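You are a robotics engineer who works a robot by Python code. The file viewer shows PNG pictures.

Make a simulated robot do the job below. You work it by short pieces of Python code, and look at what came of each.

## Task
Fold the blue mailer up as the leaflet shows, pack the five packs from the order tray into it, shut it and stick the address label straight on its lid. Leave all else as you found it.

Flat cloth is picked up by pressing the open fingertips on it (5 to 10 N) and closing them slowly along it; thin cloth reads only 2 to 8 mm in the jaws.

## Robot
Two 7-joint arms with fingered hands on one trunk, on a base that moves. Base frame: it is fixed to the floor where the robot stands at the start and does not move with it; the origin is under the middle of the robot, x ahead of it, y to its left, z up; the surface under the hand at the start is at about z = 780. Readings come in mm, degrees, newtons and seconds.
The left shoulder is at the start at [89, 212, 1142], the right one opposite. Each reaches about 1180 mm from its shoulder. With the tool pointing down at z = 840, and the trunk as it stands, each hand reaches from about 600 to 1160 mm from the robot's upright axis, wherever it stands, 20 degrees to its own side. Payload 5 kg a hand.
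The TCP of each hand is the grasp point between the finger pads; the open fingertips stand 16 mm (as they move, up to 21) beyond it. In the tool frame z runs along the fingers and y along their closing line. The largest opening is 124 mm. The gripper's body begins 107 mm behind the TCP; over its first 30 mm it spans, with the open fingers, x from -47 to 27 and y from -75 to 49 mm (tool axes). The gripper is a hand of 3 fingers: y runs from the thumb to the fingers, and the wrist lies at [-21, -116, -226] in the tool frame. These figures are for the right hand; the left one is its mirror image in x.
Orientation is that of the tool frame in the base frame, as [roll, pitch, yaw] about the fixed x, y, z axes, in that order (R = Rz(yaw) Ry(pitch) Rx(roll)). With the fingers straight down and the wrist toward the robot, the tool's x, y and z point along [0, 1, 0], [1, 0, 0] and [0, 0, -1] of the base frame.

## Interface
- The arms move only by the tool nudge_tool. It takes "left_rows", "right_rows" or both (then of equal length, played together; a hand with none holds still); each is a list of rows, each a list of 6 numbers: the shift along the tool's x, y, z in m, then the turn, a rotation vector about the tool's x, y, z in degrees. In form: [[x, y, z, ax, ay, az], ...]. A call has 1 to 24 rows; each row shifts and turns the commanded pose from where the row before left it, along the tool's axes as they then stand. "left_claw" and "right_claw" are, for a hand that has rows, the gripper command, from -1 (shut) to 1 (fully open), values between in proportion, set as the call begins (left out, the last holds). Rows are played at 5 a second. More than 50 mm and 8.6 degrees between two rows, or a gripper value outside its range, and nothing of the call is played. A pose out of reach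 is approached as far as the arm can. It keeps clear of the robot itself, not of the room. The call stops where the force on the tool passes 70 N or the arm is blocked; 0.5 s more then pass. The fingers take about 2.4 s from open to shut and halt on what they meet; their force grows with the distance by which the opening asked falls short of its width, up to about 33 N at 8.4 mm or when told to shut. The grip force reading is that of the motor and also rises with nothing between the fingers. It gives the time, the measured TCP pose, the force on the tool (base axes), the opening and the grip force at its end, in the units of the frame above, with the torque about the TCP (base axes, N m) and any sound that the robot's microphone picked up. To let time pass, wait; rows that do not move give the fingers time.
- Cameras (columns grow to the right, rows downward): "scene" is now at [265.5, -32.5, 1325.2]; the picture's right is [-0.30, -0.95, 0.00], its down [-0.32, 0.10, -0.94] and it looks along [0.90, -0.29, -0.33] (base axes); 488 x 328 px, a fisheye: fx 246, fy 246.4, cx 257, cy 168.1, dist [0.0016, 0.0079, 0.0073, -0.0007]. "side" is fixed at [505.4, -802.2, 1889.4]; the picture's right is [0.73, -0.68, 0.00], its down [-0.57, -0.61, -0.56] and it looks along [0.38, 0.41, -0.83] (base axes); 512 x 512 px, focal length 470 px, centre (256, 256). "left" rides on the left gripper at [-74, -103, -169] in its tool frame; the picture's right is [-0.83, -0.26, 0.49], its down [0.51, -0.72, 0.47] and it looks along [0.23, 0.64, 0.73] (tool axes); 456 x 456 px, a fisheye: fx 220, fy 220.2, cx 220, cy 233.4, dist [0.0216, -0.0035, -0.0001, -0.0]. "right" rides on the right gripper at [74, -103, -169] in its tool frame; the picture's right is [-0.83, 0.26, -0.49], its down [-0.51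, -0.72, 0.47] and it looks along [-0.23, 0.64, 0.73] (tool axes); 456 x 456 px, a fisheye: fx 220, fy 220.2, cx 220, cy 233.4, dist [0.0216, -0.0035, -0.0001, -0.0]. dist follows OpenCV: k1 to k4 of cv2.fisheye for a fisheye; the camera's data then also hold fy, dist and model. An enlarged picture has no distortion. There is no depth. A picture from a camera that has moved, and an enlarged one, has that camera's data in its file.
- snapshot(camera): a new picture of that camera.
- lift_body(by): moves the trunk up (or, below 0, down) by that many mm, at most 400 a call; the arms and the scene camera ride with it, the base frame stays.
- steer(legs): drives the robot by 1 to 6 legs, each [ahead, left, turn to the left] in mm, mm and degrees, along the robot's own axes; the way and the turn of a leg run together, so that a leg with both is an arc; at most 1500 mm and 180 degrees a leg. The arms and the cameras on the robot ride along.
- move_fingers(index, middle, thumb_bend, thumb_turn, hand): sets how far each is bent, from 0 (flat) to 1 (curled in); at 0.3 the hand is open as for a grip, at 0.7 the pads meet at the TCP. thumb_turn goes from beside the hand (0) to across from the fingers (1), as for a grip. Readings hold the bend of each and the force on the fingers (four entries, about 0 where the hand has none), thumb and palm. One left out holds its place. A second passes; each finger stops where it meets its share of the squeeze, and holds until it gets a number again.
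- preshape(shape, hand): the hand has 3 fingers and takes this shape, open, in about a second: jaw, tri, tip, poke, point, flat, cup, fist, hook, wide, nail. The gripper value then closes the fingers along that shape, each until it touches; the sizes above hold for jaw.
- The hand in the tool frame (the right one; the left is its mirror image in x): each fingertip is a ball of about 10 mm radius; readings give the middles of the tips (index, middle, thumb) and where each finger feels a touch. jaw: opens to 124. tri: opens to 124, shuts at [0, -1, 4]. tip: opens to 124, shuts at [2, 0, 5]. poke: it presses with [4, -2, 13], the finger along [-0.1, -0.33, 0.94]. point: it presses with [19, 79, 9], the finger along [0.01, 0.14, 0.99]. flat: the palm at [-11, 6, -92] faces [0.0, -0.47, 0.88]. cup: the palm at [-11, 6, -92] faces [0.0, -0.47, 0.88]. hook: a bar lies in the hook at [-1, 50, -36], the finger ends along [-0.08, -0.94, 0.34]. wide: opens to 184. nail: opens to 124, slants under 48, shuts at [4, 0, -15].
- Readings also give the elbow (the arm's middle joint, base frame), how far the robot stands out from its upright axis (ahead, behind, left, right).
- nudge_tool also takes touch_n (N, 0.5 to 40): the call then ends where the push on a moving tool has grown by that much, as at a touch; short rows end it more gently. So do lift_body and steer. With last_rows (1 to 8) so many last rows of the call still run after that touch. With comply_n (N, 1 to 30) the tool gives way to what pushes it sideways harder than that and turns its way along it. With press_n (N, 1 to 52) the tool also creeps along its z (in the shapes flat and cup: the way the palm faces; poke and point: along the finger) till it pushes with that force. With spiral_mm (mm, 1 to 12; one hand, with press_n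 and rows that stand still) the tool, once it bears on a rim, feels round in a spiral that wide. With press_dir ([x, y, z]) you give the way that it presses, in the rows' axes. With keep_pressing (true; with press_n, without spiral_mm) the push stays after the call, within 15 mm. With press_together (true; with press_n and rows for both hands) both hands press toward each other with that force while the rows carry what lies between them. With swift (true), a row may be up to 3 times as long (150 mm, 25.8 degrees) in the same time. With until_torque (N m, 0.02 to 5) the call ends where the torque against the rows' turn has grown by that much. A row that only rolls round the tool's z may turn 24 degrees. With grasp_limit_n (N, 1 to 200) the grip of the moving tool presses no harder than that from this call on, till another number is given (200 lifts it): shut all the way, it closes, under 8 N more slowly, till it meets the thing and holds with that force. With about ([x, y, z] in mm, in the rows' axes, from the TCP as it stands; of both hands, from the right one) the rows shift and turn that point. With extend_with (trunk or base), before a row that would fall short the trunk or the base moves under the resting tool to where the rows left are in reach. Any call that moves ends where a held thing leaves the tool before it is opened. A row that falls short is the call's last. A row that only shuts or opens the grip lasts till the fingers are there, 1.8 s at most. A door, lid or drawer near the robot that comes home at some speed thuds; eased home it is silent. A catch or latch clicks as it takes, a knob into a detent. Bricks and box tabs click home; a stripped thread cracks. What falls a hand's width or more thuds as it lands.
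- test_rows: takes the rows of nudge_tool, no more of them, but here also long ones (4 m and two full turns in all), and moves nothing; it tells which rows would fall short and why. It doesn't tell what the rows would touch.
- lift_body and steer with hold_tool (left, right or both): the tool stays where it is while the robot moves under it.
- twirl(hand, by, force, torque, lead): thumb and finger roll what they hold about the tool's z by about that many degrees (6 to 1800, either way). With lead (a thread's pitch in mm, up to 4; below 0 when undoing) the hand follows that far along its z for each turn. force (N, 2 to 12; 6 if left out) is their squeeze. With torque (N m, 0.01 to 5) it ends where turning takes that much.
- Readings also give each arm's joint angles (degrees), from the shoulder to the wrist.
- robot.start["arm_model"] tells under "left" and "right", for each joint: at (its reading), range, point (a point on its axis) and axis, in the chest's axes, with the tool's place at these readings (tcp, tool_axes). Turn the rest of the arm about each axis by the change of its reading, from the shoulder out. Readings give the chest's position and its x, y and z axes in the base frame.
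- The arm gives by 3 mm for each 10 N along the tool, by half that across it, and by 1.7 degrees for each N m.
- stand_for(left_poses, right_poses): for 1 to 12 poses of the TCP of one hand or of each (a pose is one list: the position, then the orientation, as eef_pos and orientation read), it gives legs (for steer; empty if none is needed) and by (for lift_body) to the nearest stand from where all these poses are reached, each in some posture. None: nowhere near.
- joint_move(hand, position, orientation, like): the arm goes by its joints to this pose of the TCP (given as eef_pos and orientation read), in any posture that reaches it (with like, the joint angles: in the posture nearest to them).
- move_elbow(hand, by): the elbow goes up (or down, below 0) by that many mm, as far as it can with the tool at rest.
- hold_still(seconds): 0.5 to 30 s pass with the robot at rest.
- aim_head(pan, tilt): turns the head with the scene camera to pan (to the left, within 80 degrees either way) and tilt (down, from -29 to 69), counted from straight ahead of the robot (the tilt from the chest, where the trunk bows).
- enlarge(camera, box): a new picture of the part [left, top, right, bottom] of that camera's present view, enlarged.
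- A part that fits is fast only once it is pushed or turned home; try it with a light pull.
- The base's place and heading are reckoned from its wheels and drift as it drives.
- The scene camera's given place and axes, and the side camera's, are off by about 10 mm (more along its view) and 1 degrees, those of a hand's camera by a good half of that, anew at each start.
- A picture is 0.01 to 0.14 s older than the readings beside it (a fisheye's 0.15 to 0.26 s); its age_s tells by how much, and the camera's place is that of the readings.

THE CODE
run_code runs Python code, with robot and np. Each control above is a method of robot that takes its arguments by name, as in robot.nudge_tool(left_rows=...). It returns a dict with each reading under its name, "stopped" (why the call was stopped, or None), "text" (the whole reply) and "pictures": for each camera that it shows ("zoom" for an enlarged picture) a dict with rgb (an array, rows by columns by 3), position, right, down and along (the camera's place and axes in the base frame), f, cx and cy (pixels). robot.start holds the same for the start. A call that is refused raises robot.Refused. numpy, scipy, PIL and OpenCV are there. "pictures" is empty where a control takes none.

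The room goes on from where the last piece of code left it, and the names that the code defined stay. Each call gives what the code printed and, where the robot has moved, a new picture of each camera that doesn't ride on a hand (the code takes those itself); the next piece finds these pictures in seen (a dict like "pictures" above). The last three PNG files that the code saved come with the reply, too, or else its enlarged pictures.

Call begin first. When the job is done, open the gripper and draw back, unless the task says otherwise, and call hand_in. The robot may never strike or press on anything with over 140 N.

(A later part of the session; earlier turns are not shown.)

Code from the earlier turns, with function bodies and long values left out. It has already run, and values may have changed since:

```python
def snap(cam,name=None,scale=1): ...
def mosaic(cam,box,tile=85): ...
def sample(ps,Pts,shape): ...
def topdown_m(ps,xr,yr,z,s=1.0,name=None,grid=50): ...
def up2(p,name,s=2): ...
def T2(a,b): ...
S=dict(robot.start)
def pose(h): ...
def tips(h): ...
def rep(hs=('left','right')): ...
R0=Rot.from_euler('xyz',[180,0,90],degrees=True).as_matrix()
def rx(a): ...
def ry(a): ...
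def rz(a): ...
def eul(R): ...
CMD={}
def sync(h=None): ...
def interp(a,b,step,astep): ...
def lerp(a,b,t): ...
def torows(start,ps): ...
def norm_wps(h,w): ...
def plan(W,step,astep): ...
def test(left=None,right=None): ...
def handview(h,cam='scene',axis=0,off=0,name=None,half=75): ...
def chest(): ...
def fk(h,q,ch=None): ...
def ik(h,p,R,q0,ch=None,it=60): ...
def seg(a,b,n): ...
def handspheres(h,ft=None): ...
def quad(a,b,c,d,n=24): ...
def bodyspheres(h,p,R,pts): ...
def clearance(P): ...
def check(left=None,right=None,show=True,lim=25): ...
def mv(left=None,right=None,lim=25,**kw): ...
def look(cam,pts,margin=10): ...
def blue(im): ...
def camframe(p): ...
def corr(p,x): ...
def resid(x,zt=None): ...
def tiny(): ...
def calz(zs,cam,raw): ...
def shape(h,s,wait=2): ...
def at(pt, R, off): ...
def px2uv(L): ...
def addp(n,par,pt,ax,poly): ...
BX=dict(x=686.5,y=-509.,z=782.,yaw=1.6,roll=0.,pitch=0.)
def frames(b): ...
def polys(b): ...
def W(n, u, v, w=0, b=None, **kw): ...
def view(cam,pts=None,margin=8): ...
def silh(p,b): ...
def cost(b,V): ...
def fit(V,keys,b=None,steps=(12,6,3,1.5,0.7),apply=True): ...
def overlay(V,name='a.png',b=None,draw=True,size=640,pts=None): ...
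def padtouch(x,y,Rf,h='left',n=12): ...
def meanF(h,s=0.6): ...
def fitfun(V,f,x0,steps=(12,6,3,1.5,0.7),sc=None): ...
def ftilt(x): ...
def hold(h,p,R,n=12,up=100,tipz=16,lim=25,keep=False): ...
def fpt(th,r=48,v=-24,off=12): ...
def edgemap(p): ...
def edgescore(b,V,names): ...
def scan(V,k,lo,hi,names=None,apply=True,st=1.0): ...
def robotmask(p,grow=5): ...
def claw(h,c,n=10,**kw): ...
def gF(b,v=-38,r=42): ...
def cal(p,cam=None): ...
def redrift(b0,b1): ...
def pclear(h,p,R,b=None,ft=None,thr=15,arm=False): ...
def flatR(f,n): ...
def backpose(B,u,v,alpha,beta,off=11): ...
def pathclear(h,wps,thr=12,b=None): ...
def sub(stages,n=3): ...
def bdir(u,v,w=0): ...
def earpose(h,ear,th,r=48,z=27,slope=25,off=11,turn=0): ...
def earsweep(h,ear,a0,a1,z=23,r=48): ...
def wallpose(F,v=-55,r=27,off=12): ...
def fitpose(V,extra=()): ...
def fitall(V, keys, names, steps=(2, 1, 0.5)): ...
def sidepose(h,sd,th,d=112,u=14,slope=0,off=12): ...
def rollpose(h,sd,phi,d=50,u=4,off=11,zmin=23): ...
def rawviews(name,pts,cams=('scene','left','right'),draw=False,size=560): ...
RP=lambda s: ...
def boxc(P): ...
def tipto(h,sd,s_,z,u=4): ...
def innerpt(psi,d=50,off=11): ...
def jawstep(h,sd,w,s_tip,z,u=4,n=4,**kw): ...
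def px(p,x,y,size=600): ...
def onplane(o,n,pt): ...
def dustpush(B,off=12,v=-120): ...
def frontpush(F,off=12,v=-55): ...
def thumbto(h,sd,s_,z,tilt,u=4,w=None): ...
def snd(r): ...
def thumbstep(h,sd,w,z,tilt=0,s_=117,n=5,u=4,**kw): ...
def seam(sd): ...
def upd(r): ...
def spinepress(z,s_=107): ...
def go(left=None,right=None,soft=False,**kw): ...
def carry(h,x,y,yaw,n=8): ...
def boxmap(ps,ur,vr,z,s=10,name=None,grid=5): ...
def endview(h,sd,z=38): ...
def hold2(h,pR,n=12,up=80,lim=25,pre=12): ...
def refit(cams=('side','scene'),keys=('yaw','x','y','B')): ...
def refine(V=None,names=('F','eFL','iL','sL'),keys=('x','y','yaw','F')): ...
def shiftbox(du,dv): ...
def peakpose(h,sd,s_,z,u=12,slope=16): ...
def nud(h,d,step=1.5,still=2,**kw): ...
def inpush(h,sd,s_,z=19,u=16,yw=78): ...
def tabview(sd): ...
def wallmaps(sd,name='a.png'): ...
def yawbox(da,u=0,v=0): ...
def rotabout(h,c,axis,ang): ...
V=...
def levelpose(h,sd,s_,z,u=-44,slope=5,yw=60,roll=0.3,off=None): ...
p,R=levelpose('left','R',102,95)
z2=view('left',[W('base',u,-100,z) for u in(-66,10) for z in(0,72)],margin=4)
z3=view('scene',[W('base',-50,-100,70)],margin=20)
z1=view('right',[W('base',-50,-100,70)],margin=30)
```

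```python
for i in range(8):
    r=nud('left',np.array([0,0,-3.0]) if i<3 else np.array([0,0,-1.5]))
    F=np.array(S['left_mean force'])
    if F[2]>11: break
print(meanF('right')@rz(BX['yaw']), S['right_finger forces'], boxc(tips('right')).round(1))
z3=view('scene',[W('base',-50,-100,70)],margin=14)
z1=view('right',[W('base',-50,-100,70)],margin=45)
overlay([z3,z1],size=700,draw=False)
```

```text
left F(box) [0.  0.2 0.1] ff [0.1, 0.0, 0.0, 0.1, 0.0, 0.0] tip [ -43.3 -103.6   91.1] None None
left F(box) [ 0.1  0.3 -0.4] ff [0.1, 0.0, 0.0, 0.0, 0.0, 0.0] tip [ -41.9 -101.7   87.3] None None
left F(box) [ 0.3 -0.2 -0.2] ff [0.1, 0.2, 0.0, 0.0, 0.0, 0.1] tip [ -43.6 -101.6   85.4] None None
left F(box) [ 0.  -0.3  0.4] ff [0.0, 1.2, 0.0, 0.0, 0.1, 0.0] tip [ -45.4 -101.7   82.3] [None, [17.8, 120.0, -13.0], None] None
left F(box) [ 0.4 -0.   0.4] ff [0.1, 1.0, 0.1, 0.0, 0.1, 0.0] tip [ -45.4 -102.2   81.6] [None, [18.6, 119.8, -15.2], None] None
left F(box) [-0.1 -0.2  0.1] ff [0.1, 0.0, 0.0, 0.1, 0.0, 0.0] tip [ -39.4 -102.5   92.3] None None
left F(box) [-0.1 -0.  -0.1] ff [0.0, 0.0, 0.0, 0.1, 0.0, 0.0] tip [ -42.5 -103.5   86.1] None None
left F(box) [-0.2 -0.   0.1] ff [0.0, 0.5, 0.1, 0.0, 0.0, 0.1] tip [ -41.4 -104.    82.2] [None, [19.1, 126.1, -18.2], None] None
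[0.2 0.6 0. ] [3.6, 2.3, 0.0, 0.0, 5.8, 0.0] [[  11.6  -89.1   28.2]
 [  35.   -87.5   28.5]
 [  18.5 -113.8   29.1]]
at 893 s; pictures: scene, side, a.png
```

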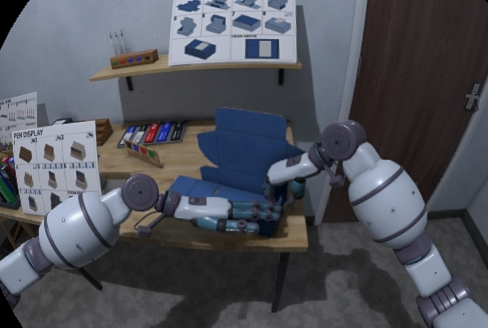

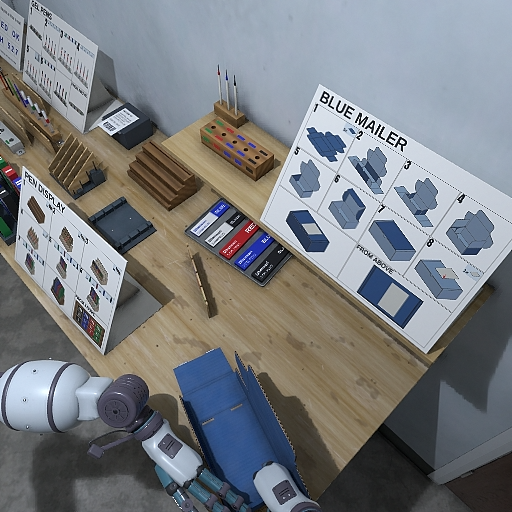

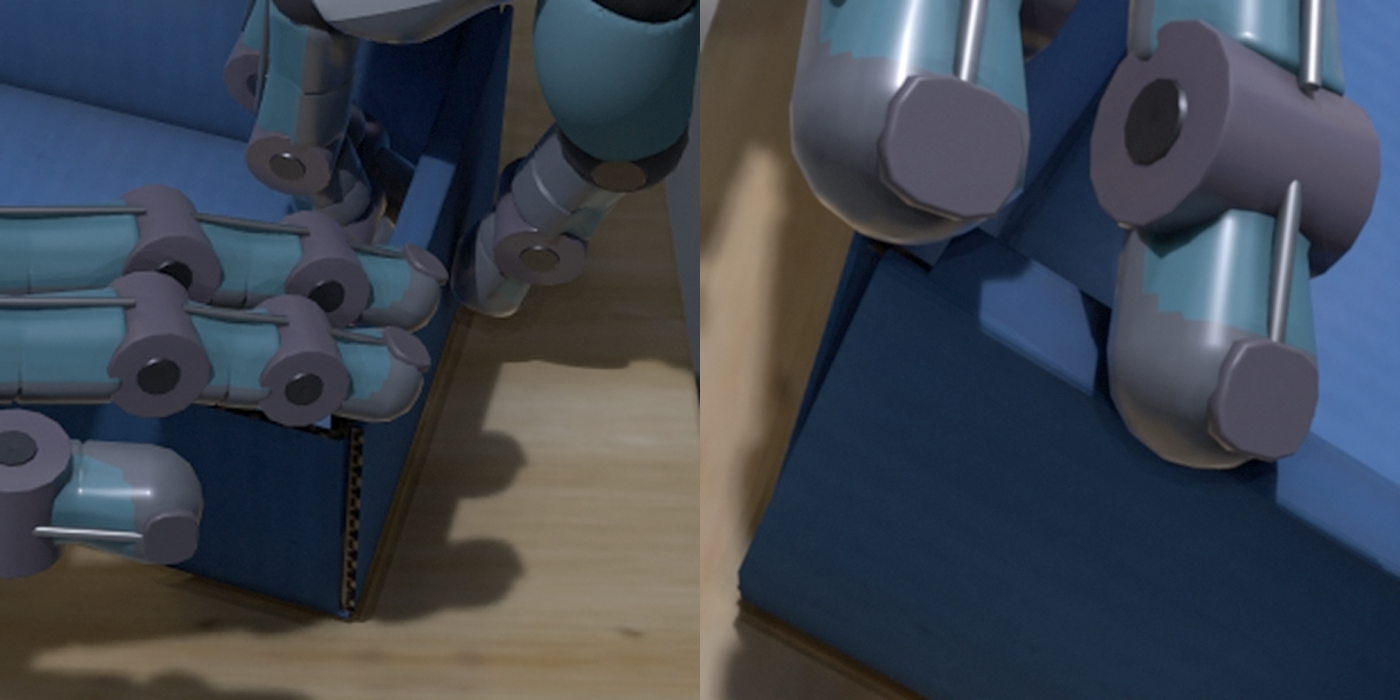

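```python
rep('left'); print(boxc(CMD['left'][0]+CMD['left'][1]@np.array(S['left_fingertips'][1])))
for i in range(8):
    r=nud('left',np.array([0,0,-1.5]))
    F=np.array(S['left_mean force'])
    print(S['left_joint angles'])
    if F[2]>11: break
print(meanF('right')@rz(BX['yaw']), S['right_finger forces'], boxc(tips('right')).round(1))
z3=view('scene',[W('base',-50,-100,70)],margin=14)
z1=view('right',[W('base',-50,-100,70)],margin=45)
overlay([z3,z1],size=700,draw=False)
```

```text
t 893.0 stopped: None []
  left pos [ 486.6 -608.2  799.1] ori [157.3  16.7  15.8] F [ 0.1 -0.3  1.6] T [-0.07, -0.06, -0.01] w 0.0 ff [0.0, 0.8, 0.0, 0.1, 0.0, 0.0] elbow [ 174.9 -101.8  933.4] q [ 64.5  54.7 -47.1 114.3 104.4 -48.4 -33.6]
[ -41.2 -102.    84.3]
left F(box) [ 0.  -0.6  1.3] ff [0.0, 1.4, 0.0, 0.0, 0.1, 0.0] tip [ -42.7 -104.7   81.6] [None, [18.0, 125.3, -19.7], None] None
[64.4, 54.6, -47.2, 114.1, 104.4, -48.4, -33.8]
left F(box) [-0.1 -0.5  1.8] ff [0.0, 1.4, 0.0, 0.0, 0.0, 0.1] tip [ -41.1 -103.2   82.1] [None, [19.4, 125.9, -20.2], None] None
[64.2, 54.7, -47.1, 114.1, 104.5, -48.3, -34.1]
left F(box) [-0.8  0.   2.2] ff [0.0, 2.3, 0.0, 0.1, 0.1, 0.0] tip [ -41.9 -103.7   82.7] [None, [18.8, 126.3, -21.0], None] None
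[64.0, 54.6, -47.0, 114.0, 104.7, -48.2, -34.6]
left F(box) [-0.  -0.9  3. ] ff [0.0, 3.5, 0.0, 0.0, 0.0, 0.0] tip [ -43.7 -102.4   81.6] [None, [19.0, 126.6, -21.5], None] None
[63.9, 54.6, -46.9, 113.9, 104.8, -48.3, -34.9]
left F(box) [ 0.5 -1.9  4.5] ff [0.0, 5.2, 0.0, 0.0, 0.1, 0.1] tip [ -43.7 -101.8   81.6] [None, [18.6, 125.9, -20.9], None] None
[63.6, 54.6, -46.8, 113.8, 105.1, -48.1, -35.4]
left F(box) [ 0.5 -0.9  5.9] ff [0.0, 5.9, 0.1, 0.0, 0.0, 0.1] tip [ -43.5 -102.5   81.3] [None, [17.7, 125.4, -20.6], None] None
[63.4, 54.6, -46.7, 113.9, 105.1, -47.8, -35.4]
left F(box) [ 0.6 -2.6  6.4] ff [0.0, 6.4, 0.1, 0.0, 0.1, 0.0] tip [ -43.1 -103.6   80. ] [None, [18.2, 126.0, -20.8], None] None
[63.3, 54.5, -46.7, 113.8, 105.2, -47.9, -35.8]
left F(box) [ 0.2 -0.7  8. ] ff [0.0, 7.5, 0.0, 0.0, 0.0, 0.0] tip [ -43.8 -103.4   80.5] [None, [18.1, 126.4, -21.9], None] None
[63.0, 54.4, -46.5, 113.6, 105.4, -47.6, -36.4]
[ 1.1  0.1 -0.2] [3.6, 2.2, 0.0, 0.0, 5.1, 0.0] [[  11.8  -89.5   27.8]
 [  35.2  -87.9   28.1]
 [  19.2 -114.8   28.7]]
at 901 s; pictures: scene, side, a.png
```

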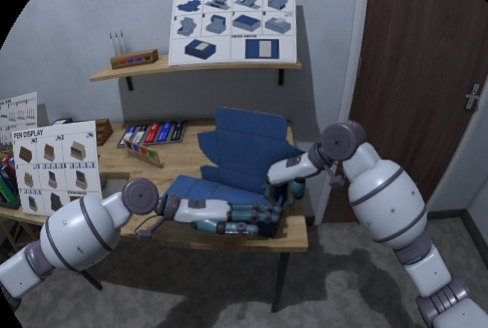

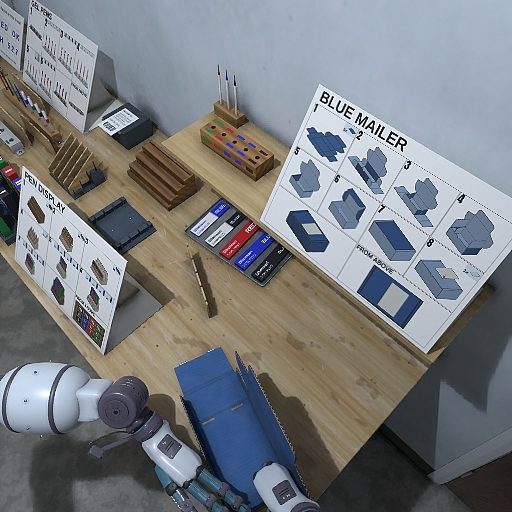

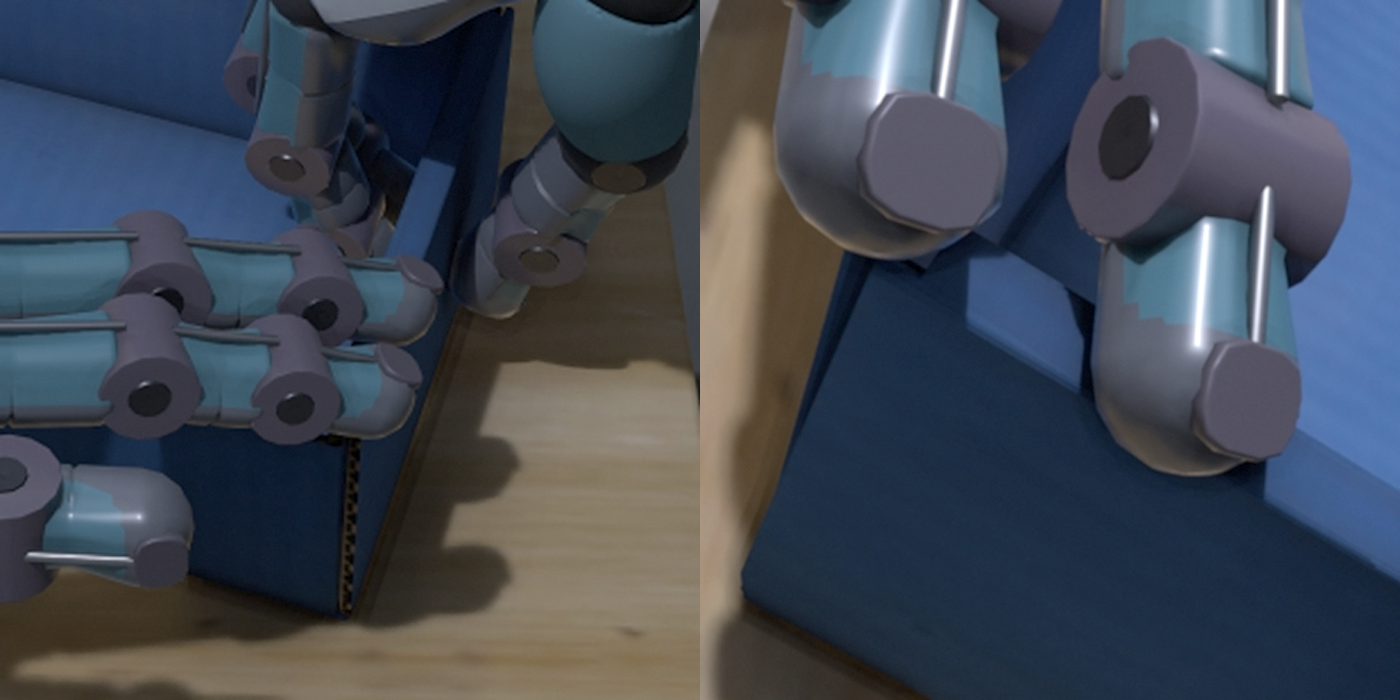

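```python
for i in range(4):
    r=nud('left',np.array([0,0,-1.5]))
    F=np.array(S['left_mean force'])
    if F[2]>11: break
print(S['left_fingertips'],S['left_bend'])
for lim in (15,24,33):
    claw('right',-1,n=8,grasp_limit_n=lim); print(boxc(tips('right')).round(1).tolist(),S['right_touch'],S['left_finger forces'])
z3=view('scene',[W('base',-50,-100,70)],margin=14)
z1=view('right',[W('base',-50,-100,70)],margin=45)
overlay([z3,z1],size=700,draw=False)
```

```text
left F(box) [ 0.7 -3.   8.7] ff [0.0, 9.3, 0.1, 0.0, 0.0, 0.0] tip [ -43.5 -104.5   81.6] [None, [18.4, 126.8, -20.9], None] None
left F(box) [ 0.9 -2.3 10.8] ff [0.0, 10.8, 0.1, 0.0, 0.0, 0.0] tip [ -41.1 -101.9   77.8] [None, [18.2, 127.2, -22.7], None] None
left F(box) [ 1.  -2.4 12.9] ff [0.1, 12.7, 0.1, 0.0, 0.0, 0.0] tip [ -42.9 -102.    77.5] [None, [18.3, 127.6, -21.5], None] None
[[-16.4, 119.4, -31.3], [16.1, 132.3, -24.2], [-51.0, 68.9, -58.1]] [0.0, 0.0, 0.7, 0.0]
right claw -1 w 9.0 grip 15.1 [[9.6, 16.5, 4.0], [-15.8, 15.3, 3.7], [-0.4, -9.3, 2.7]] [7.4, 4.4, 0.0, 0.0, 10.1, 0.1] None
[[10.4, -88.1, 27.9], [35.8, -89.5, 28.2], [20.2, -114.0, 29.1]] [[9.4, 9.1, 3.9], [-16.3, 9.0, 3.6], [-0.5, -0.1, 3.3]] [0.0, 14.5, 0.1, 0.0, 0.1, 0.1]
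right claw -1 w 10.1 grip 24.9 [[8.2, 14.6, 3.7], [-15.3, 15.9, 3.2], [1.3, -7.8, 2.6]] [13.8, 7.7, 0.0, 0.0, 19.8, 0.0] None
[[9.9, -90.6, 27.2], [33.4, -89.4, 27.7], [16.7, -113.0, 28.3]] [[8.7, 9.5, 4.0], [-15.1, 9.1, 3.0], [0.6, -0.9, 2.3]] [0.1, 14.6, 0.0, 0.0, 0.1, 0.0]
right claw -1 w 9.4 grip 33.3 [[10.1, 15.2, 4.6], [-16.6, 15.0, 3.6], [1.3, -7.8, 2.6]] [19.1, 10.2, 0.1, 0.1, 27.3, 0.1] None
[[8.3, -90.0, 26.3], [35.0, -90.3, 27.3], [17.0, -113.1, 28.3]] [[10.4, 8.9, 4.0], [-16.1, 8.5, 3.2], [0.9, -1.4, 3.0]] [0.0, 14.5, 0.0, 0.1, 0.0, 0.0]
at 908 s; pictures: scene, side, a.png
```

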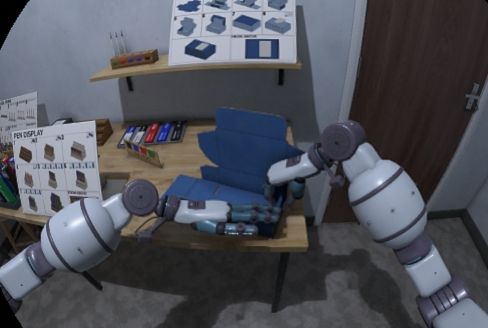

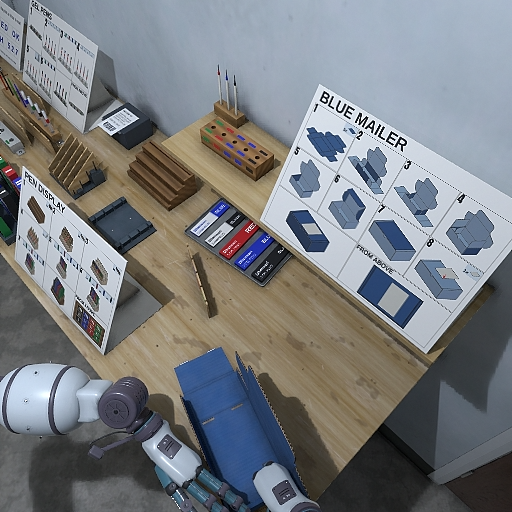

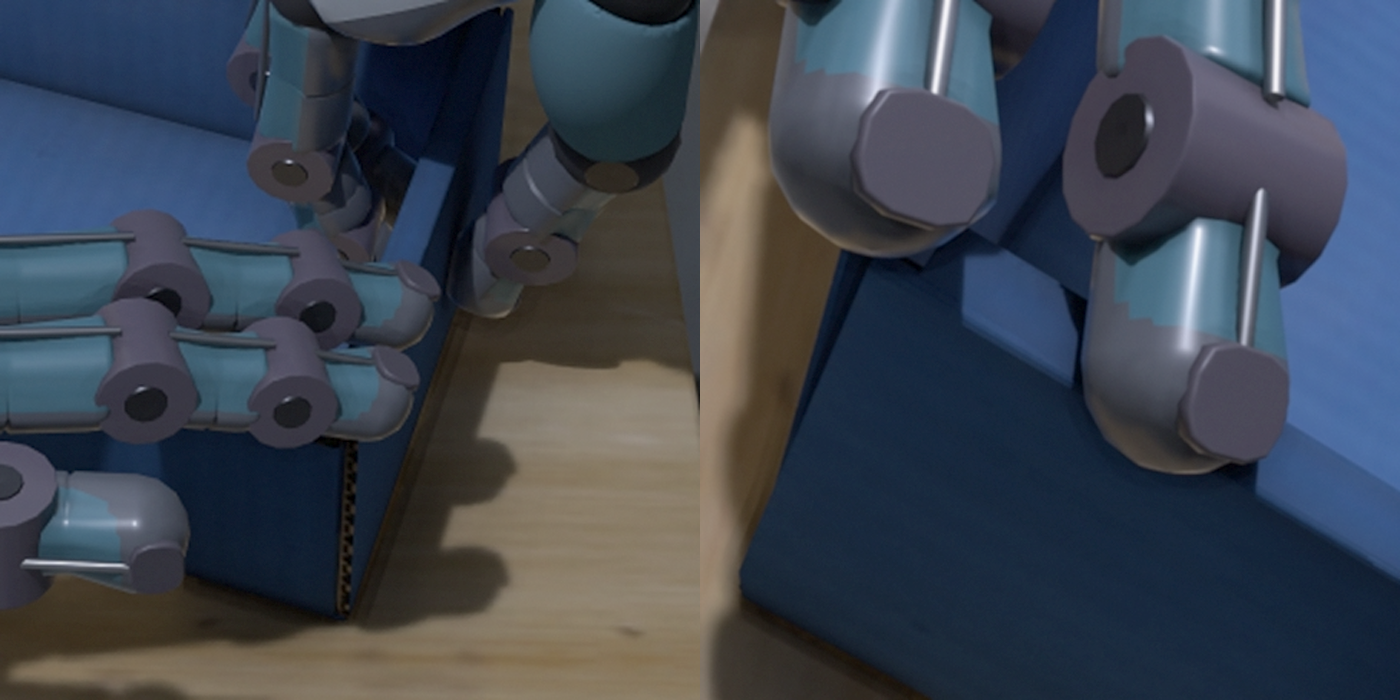

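```python
claw('right',-1,n=6,grasp_limit_n=12); print(S['right_touch'])
for i in range(6):
    r=nud('left',np.array([0,0,-1.5]))
    F=np.array(S['left_mean force'])
    if F[2]>21: break
print(S['left_fingertips'],S['left_bend'])
for lim in (22,33):
    claw('right',-1,n=8,grasp_limit_n=lim); print(boxc(tips('right')).round(1).tolist(),S['right_touch'],S['left_finger forces'])
z3=view('scene',[W('base',-50,-100,70)],margin=14)
z1=view('right',[W('base',-50,-100,70)],margin=45)
z2=view('side',[W('base',-40,-100,0)],margin=20)
overlay([z3,z1,z2],size=580,draw=False)
```

```text
right claw -1 w 9.5 grip 12.9 [[7.7, 16.0, 4.6], [-16.4, 16.1, 4.3], [-0.3, -9.6, 2.0]] [6.6, 4.6, 0.0, 0.0, 9.2, 0.1] None
[[8.4, 8.7, 4.2], [-15.2, 7.5, 3.4], [-0.2, -0.8, 3.6]]
left F(box) [ 2.5 -4.  15. ] ff [0.1, 15.6, 0.0, 0.1, 0.0, 0.0] tip [ -43.8 -103.1   79. ] [None, [17.7, 125.8, -20.6], None] None
left F(box) [ 2.3 -4.  15.9] ff [0.0, 16.3, 0.1, 0.1, 0.0, 0.0] tip [ -42.1 -101.5   79.7] [None, [18.4, 126.9, -22.4], None] None
left F(box) [ 1.9 -3.5 17.1] ff [0.0, 17.2, 0.1, 0.0, 0.0, 0.0] tip [ -42.9 -101.4   78.2] [None, [17.7, 127.5, -22.5], None] None
left F(box) [ 3.3 -4.2 18.8] ff [0.0, 19.4, 0.0, 0.0, 0.0, 0.0] tip [ -42.8 -101.    78.4] [None, [18.9, 126.6, -22.1], None] None
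left F(box) [ 3.1 -4.5 19.4] ff [0.0, 20.5, 0.0, 0.0, 0.0, 0.1] tip [ -44.1 -101.4   77.8] [None, [16.6, 127.7, -22.2], None] None
left F(box) [ 2.9 -4.7 21. ] ff [0.0, 21.6, 0.0, 0.0, 0.1, 0.1] tip [ -43.6 -101.5   78. ] [None, [17.5, 127.5, -20.2], None] None
[[-16.4, 119.4, -31.3], [15.0, 131.4, -24.5], [-51.0, 68.9, -58.1]] [0.0, 0.0, 0.7, 0.0]
right claw -1 w 8.7 grip 21.9 [[8.9, 15.3, 3.6], [-15.5, 15.7, 3.9], [1.0, -8.6, 3.4]] [12.1, 6.6, 0.0, 0.0, 16.9, 0.2] None
[[8.9, -90.1, 27.1], [33.3, -89.8, 26.8], [16.7, -114.0, 27.3]] [[8.7, 9.0, 3.7], [-14.6, 7.8, 2.8], [1.0, -0.8, 3.0]] [0.0, 22.0, 0.0, 0.1, 0.1, 0.1]
right claw -1 w 8.6 grip 33.3 [[8.9, 15.3, 3.6], [-13.6, 15.2, 2.3], [1.1, -7.9, 2.5]] [18.3, 10.1, 0.0, 0.1, 26.3, 0.0] None
[[9.0, -90.0, 27.2], [31.5, -90.3, 28.5], [16.7, -113.3, 28.3]] [[9.5, 8.4, 3.7], [-14.5, 9.0, 3.3], [1.1, -1.4, 3.6]] [0.1, 23.0, 0.1, 0.0, 0.1, 0.0]
at 918 s; pictures: scene, side, a.png
```

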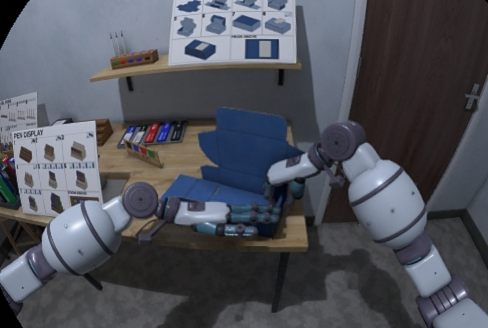

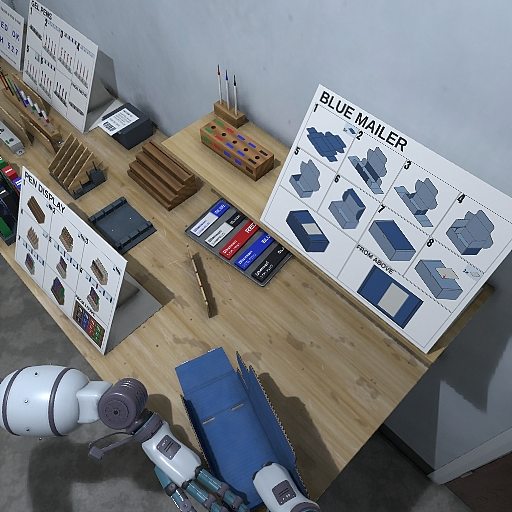

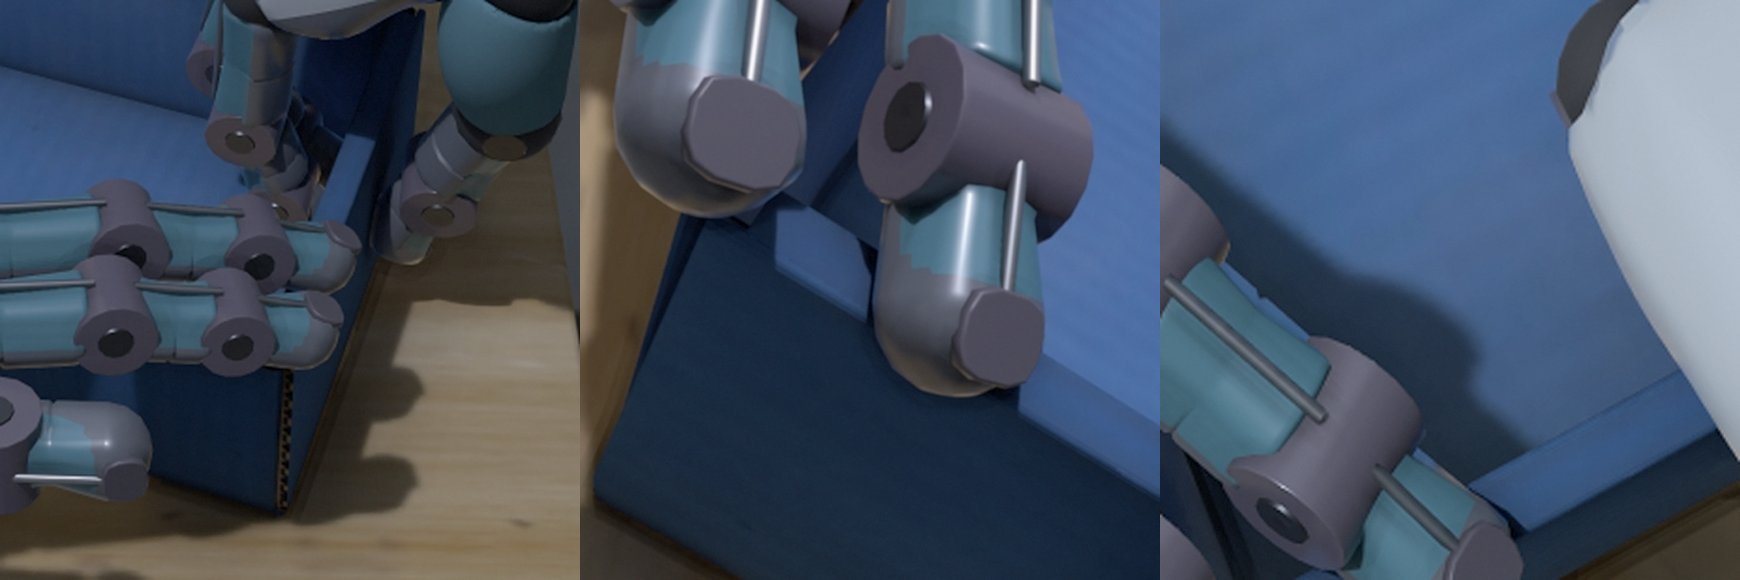

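```python
for w in (14,22,40):
    claw('right',-1+2*w/124,n=5,grasp_limit_n=200)
z2=view('side',[W('base',-20,-100,20)],margin=26)
go(left=(CMD['left'][0]+[0,0,45],None),step=4,quiet=True)
z3=view('side',[W('base',-20,-100,20)],margin=26)
RL=rz(BX['yaw']-75)@ry(-25)@R0
p=at(W('base',-30,60,150),RL,[0,0,0])
print(check(left=[(CMD['left'][0]+[0,0,80],None),p]))
overlay([z2,z3,view('scene',[W('base',-50,-100,70)],margin=14)],size=580,draw=False)
```

```text
>> ['heard: click, click']
right claw -0.7741935483870968 w 12.6 grip 0.0 [[8.6, 18.6, 3.8], [-14.0, 18.0, 3.2], [-0.3, -11.5, 4.0]] [0.6, 0.0, 0.0, 0.0, 0.2, 0.0] None
right claw -0.6451612903225806 w 23.5 grip 0.0 [[8.0, 21.2, 4.8], [-15.9, 20.9, 4.9], [0.0, -22.4, 3.2]] [0.1, 0.0, 0.0, 0.0, 0.1, 0.0] None
right claw -0.3548387096774194 w 40.3 grip 0.0 [[8.9, 28.4, 5.2], [-16.1, 28.8, 4.5], [0.3, -30.0, 2.3]] [0.0, 0.0, 0.0, 0.1, 0.2, 0.1] None
>> ['heard: click, click']
check: every row is in reach {('left', 'board'): (81, 'forearm'), ('both', 'hands'): (22, 'middle', 'palm')} {'left': (array([ 80.,  48., -40.,  98., 115., -71., -57.]), 0, array([ 264., -138.,  965.]))}
False
at 926 s; pictures: scene, side, a.png
```

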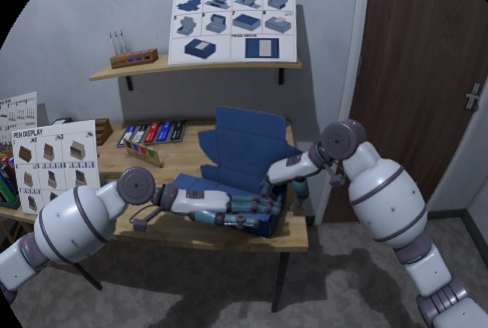

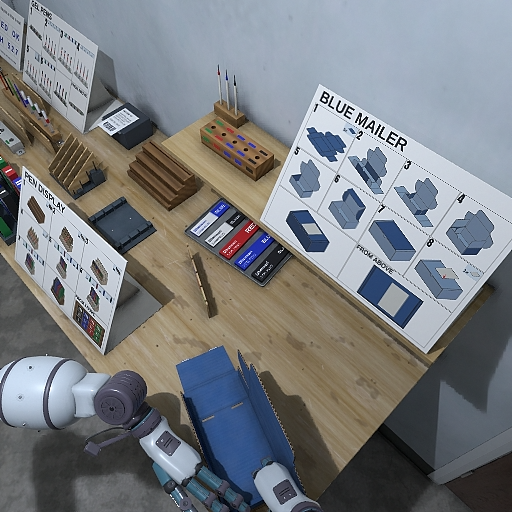

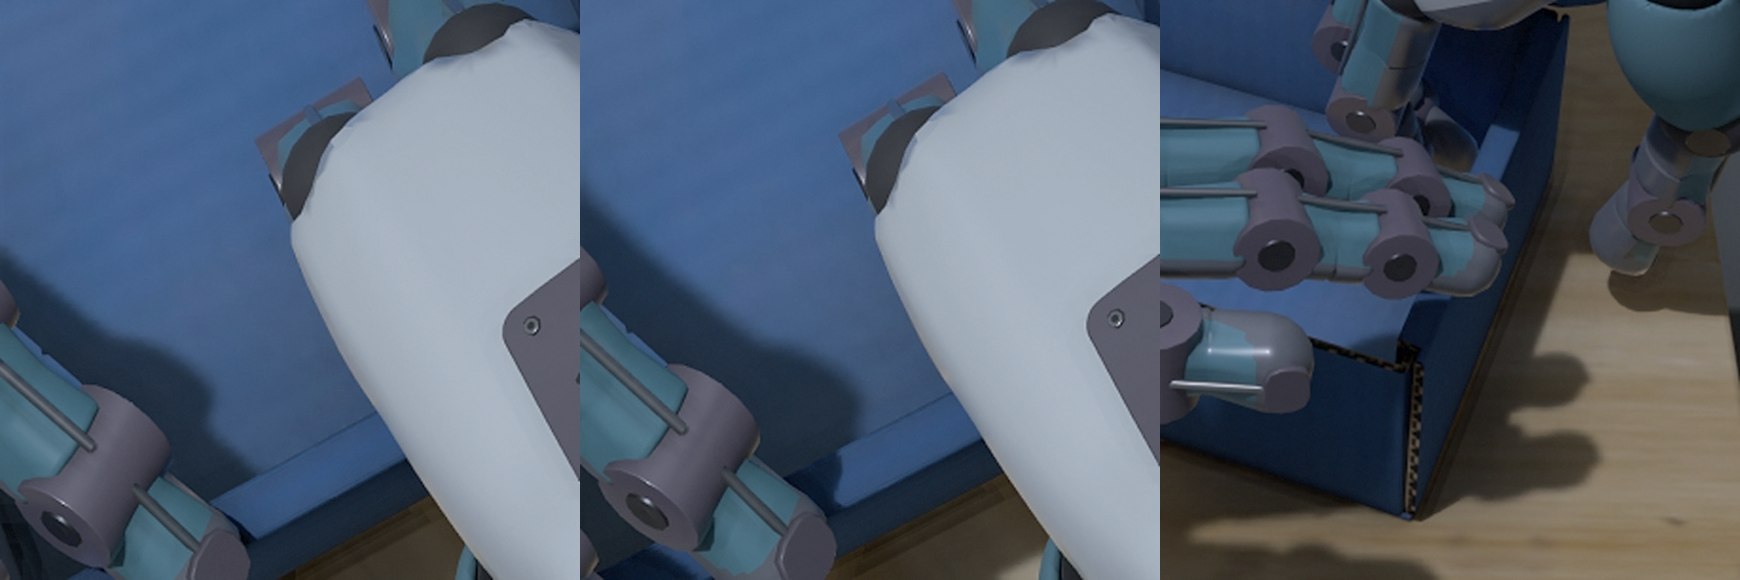

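```python
RL=rz(BX['yaw']-75)@ry(-25)@R0
go(left=(CMD['left'][0]+bdir(-15,25,70),None),quiet=True)
mv(right=(CMD['right'][0]+[0,0,130],None),step=15,quiet=True,lim=15)
p=at(W('base',-20,70,150),RL,[0,0,0])
mv(left=p,quiet=True,lim=15)
V=refit(keys=('yaw','x','y','B'))
tabview('R')
overlay(V,name='b.png',size=700)
```

```text
check: every row is in reach {('both', 'hands'): (0, 'middle', 'index')} 
Traceback (most recent call last):
  File "code116", line 5, in <module>
    mv(left=p,quiet=True,lim=15)
    ~~^^^^^^^^^^^^^^^^^^^^^^^^^^
  File "code16", line 58, in mv
    if not check(left,right,show=False,lim=lim): raise RuntimeError('check failed')
                                                 ^^^^^^^^^^^^^^^^^^^^^^^^^^^^^^^^^^
RuntimeError: check failed
at 930 s; pictures: scene, side
```

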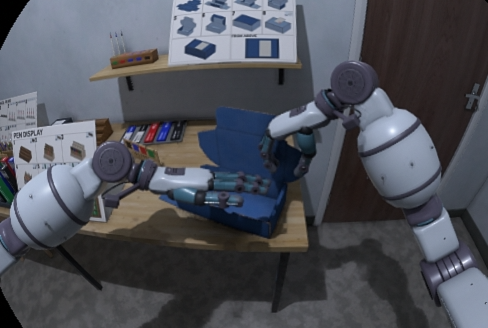

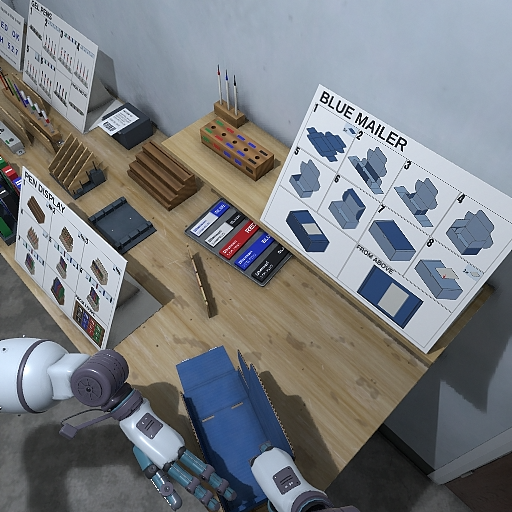

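```python
mv(right=(CMD['right'][0]+[-40,-110,30],None),quiet=True,lim=15)
p=at(W('base',-20,90,150),RL,[0,0,0])
mv(left=p,quiet=True,lim=15)
BX.update(pR=90,iR=90)
V=refit(keys=('yaw','x','y','B'))
tabview('R')
overlay(V,name='b.png',size=700)
```

```text
{'yaw': -18.1, 'x': 619.8, 'y': -611.6, 'B': 88.6}
at 933 s; pictures: scene, side, a.png, b.png
```

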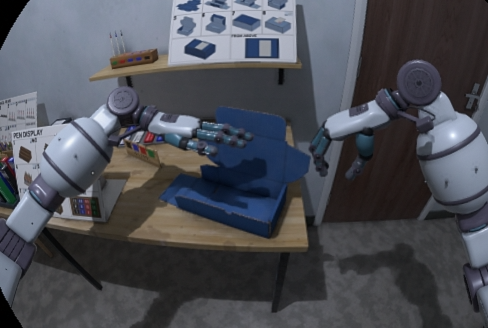

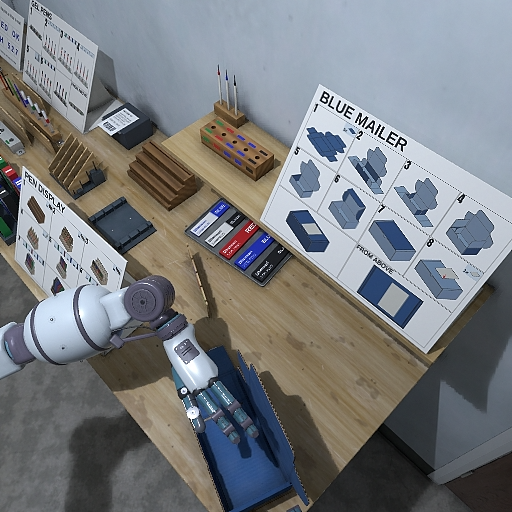

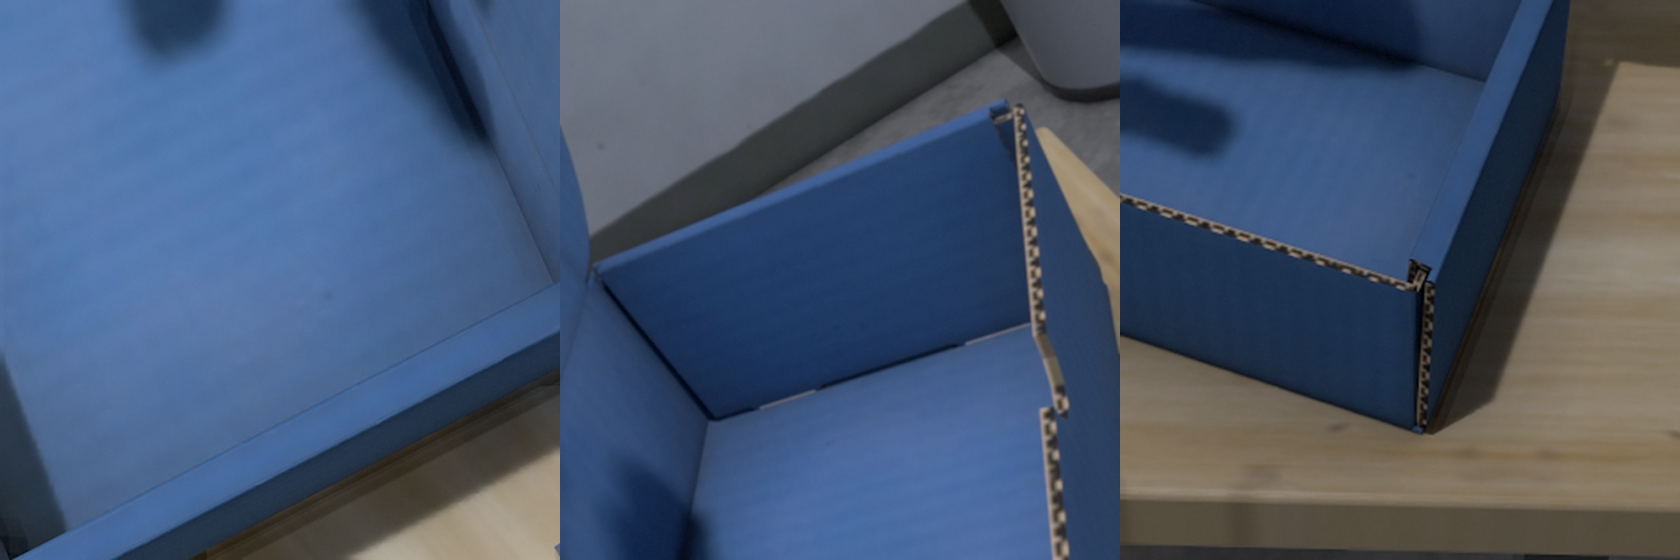

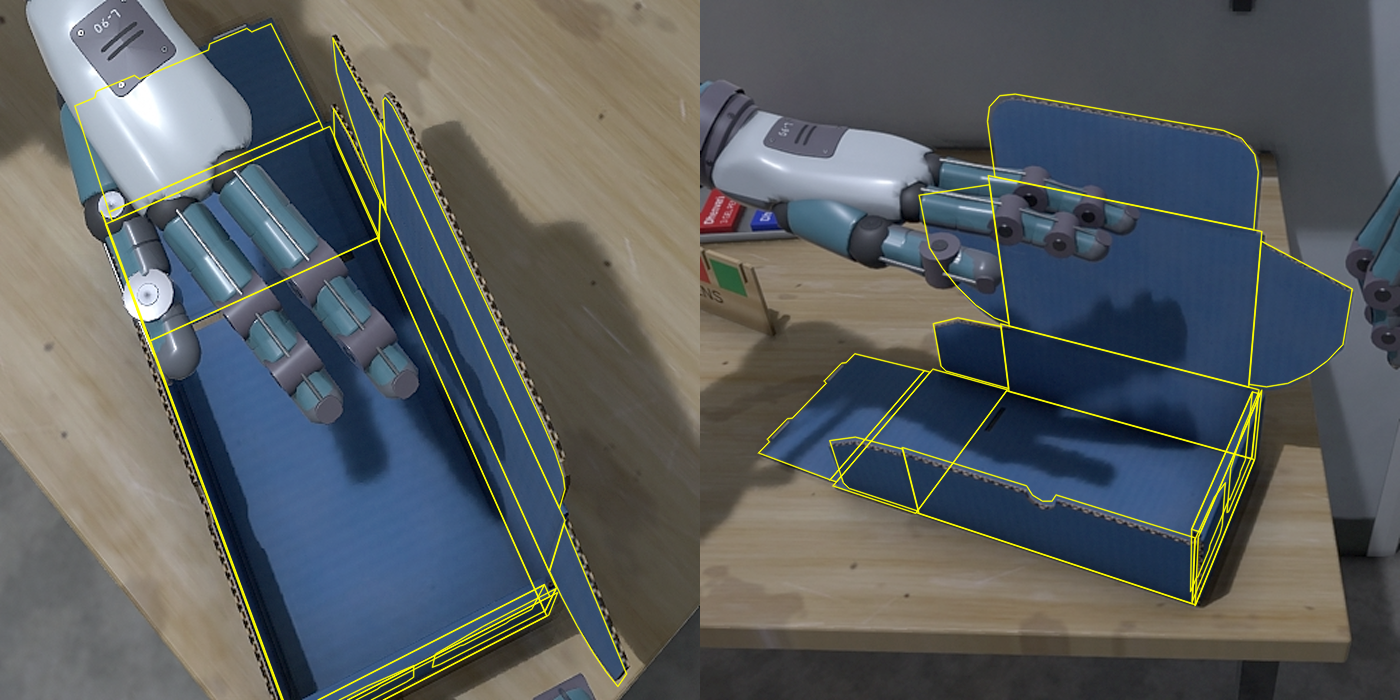

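```python
Z=[view('left',[W('base',u+d,-99,z) for d in(-22,22) for z in (-3,10)],margin=3) for u in (36,-36)]
Z.append(view('scene',[W('base',-66,-103,68)],margin=3))
overlay(Z,size=580,draw=False); tiny()
```

```text
at 933 s; pictures: a.png, t.png
```

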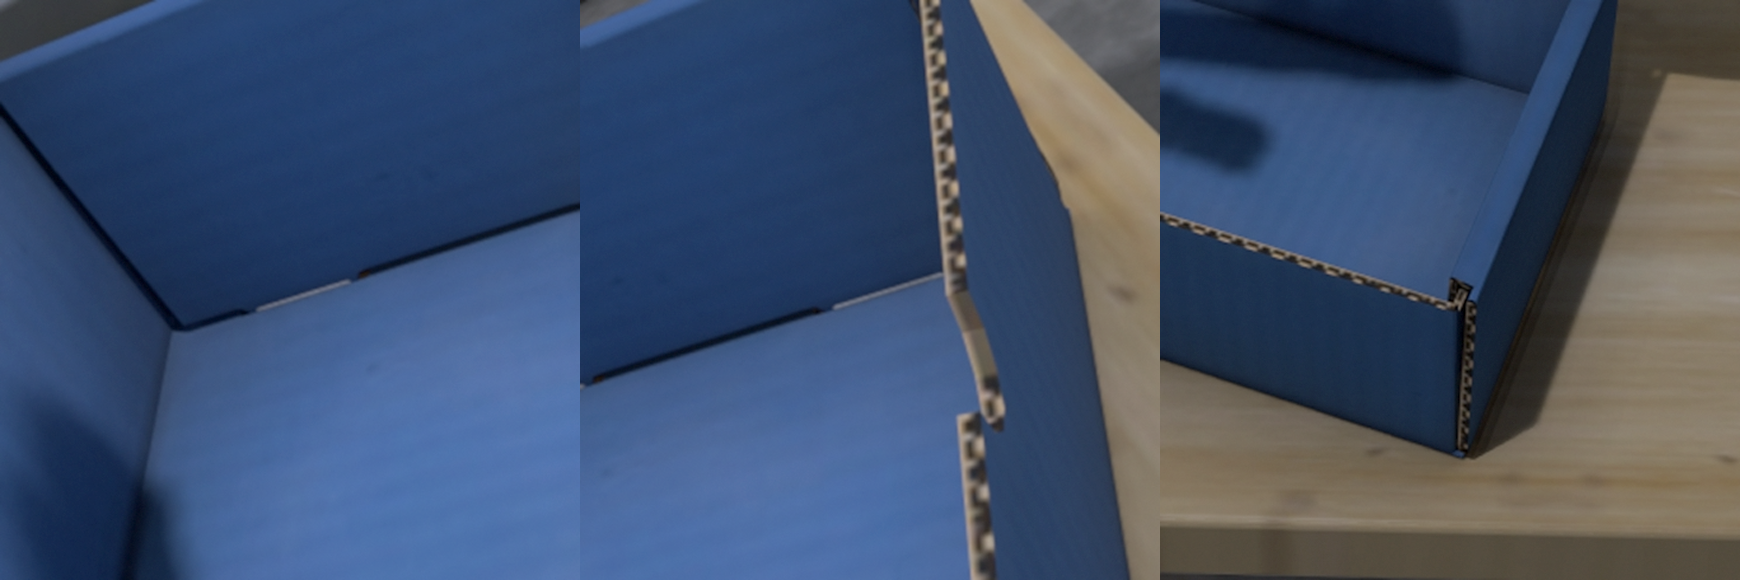

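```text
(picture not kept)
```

```python
pL=(np.array([400,-330,1000.]),rz(-45)@R0)
mv(left=[(CMD['left'][0]+[-60,30,50],None),pL],quiet=True)
V=refit(keys=('yaw','x','y','B','F'))
claw('right',-1+2*50/124,n=6)
Rg=rz(BX['yaw'])@R0
g=(W('base',-68.8,-45,48),Rg)
print(check(right=[(CMD['right'][0]+[-60,0,20],None),(g[0]+[0,0,110],Rg),g]))
old=CMD['right']; CMD['right']=g; path=carry('right',625,-560,55); CMD['right']=old
print(check(right=[(g[0]+[0,0,110],Rg),g]+path))
print(pclear('right',*g,thr=30))
upd(robot.aim_head(pan=-75,tilt=45)); snap('scene','a.png',2); upd(robot.aim_head(pan=3,tilt=40))
overlay(V,name='b.png',size=700)
```

```text
{'yaw': -18.1, 'x': 619.8, 'y': -611.6, 'B': 88.6, 'F': 89.5}
right claw -0.19354838709677424 w 48.8 grip 0.0 [[8.1, 34.4, 5.8], [-15.8, 34.0, 5.3], [0.3, -35.3, 2.8]] [0.0, 0.0, 0.1, 0.0, 0.0, 0.0] None
check: every row is in reach {('both', 'hands'): (71, 'index', 'cam')} {'right': (array([  97.,   23.,  -80.,  118.,   33., -110.,   99.]), 0, array([  399., -1054.,   989.]))}
True
check: every row is in reach {('both', 'hands'): (71, 'index', 'cam')} {'right': (array([ 90.,  31., -63., 105.,  60., -68.,   9.]), 0, array([  352., -1121.,   960.]))}
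True
{'F:index': 24, 'F:thumb': 23, 'F:middle': 23, 'pR:middle': 29, 'iR:middle': 29}
at 942 s; pictures: scene, side, a.png, b.png
```

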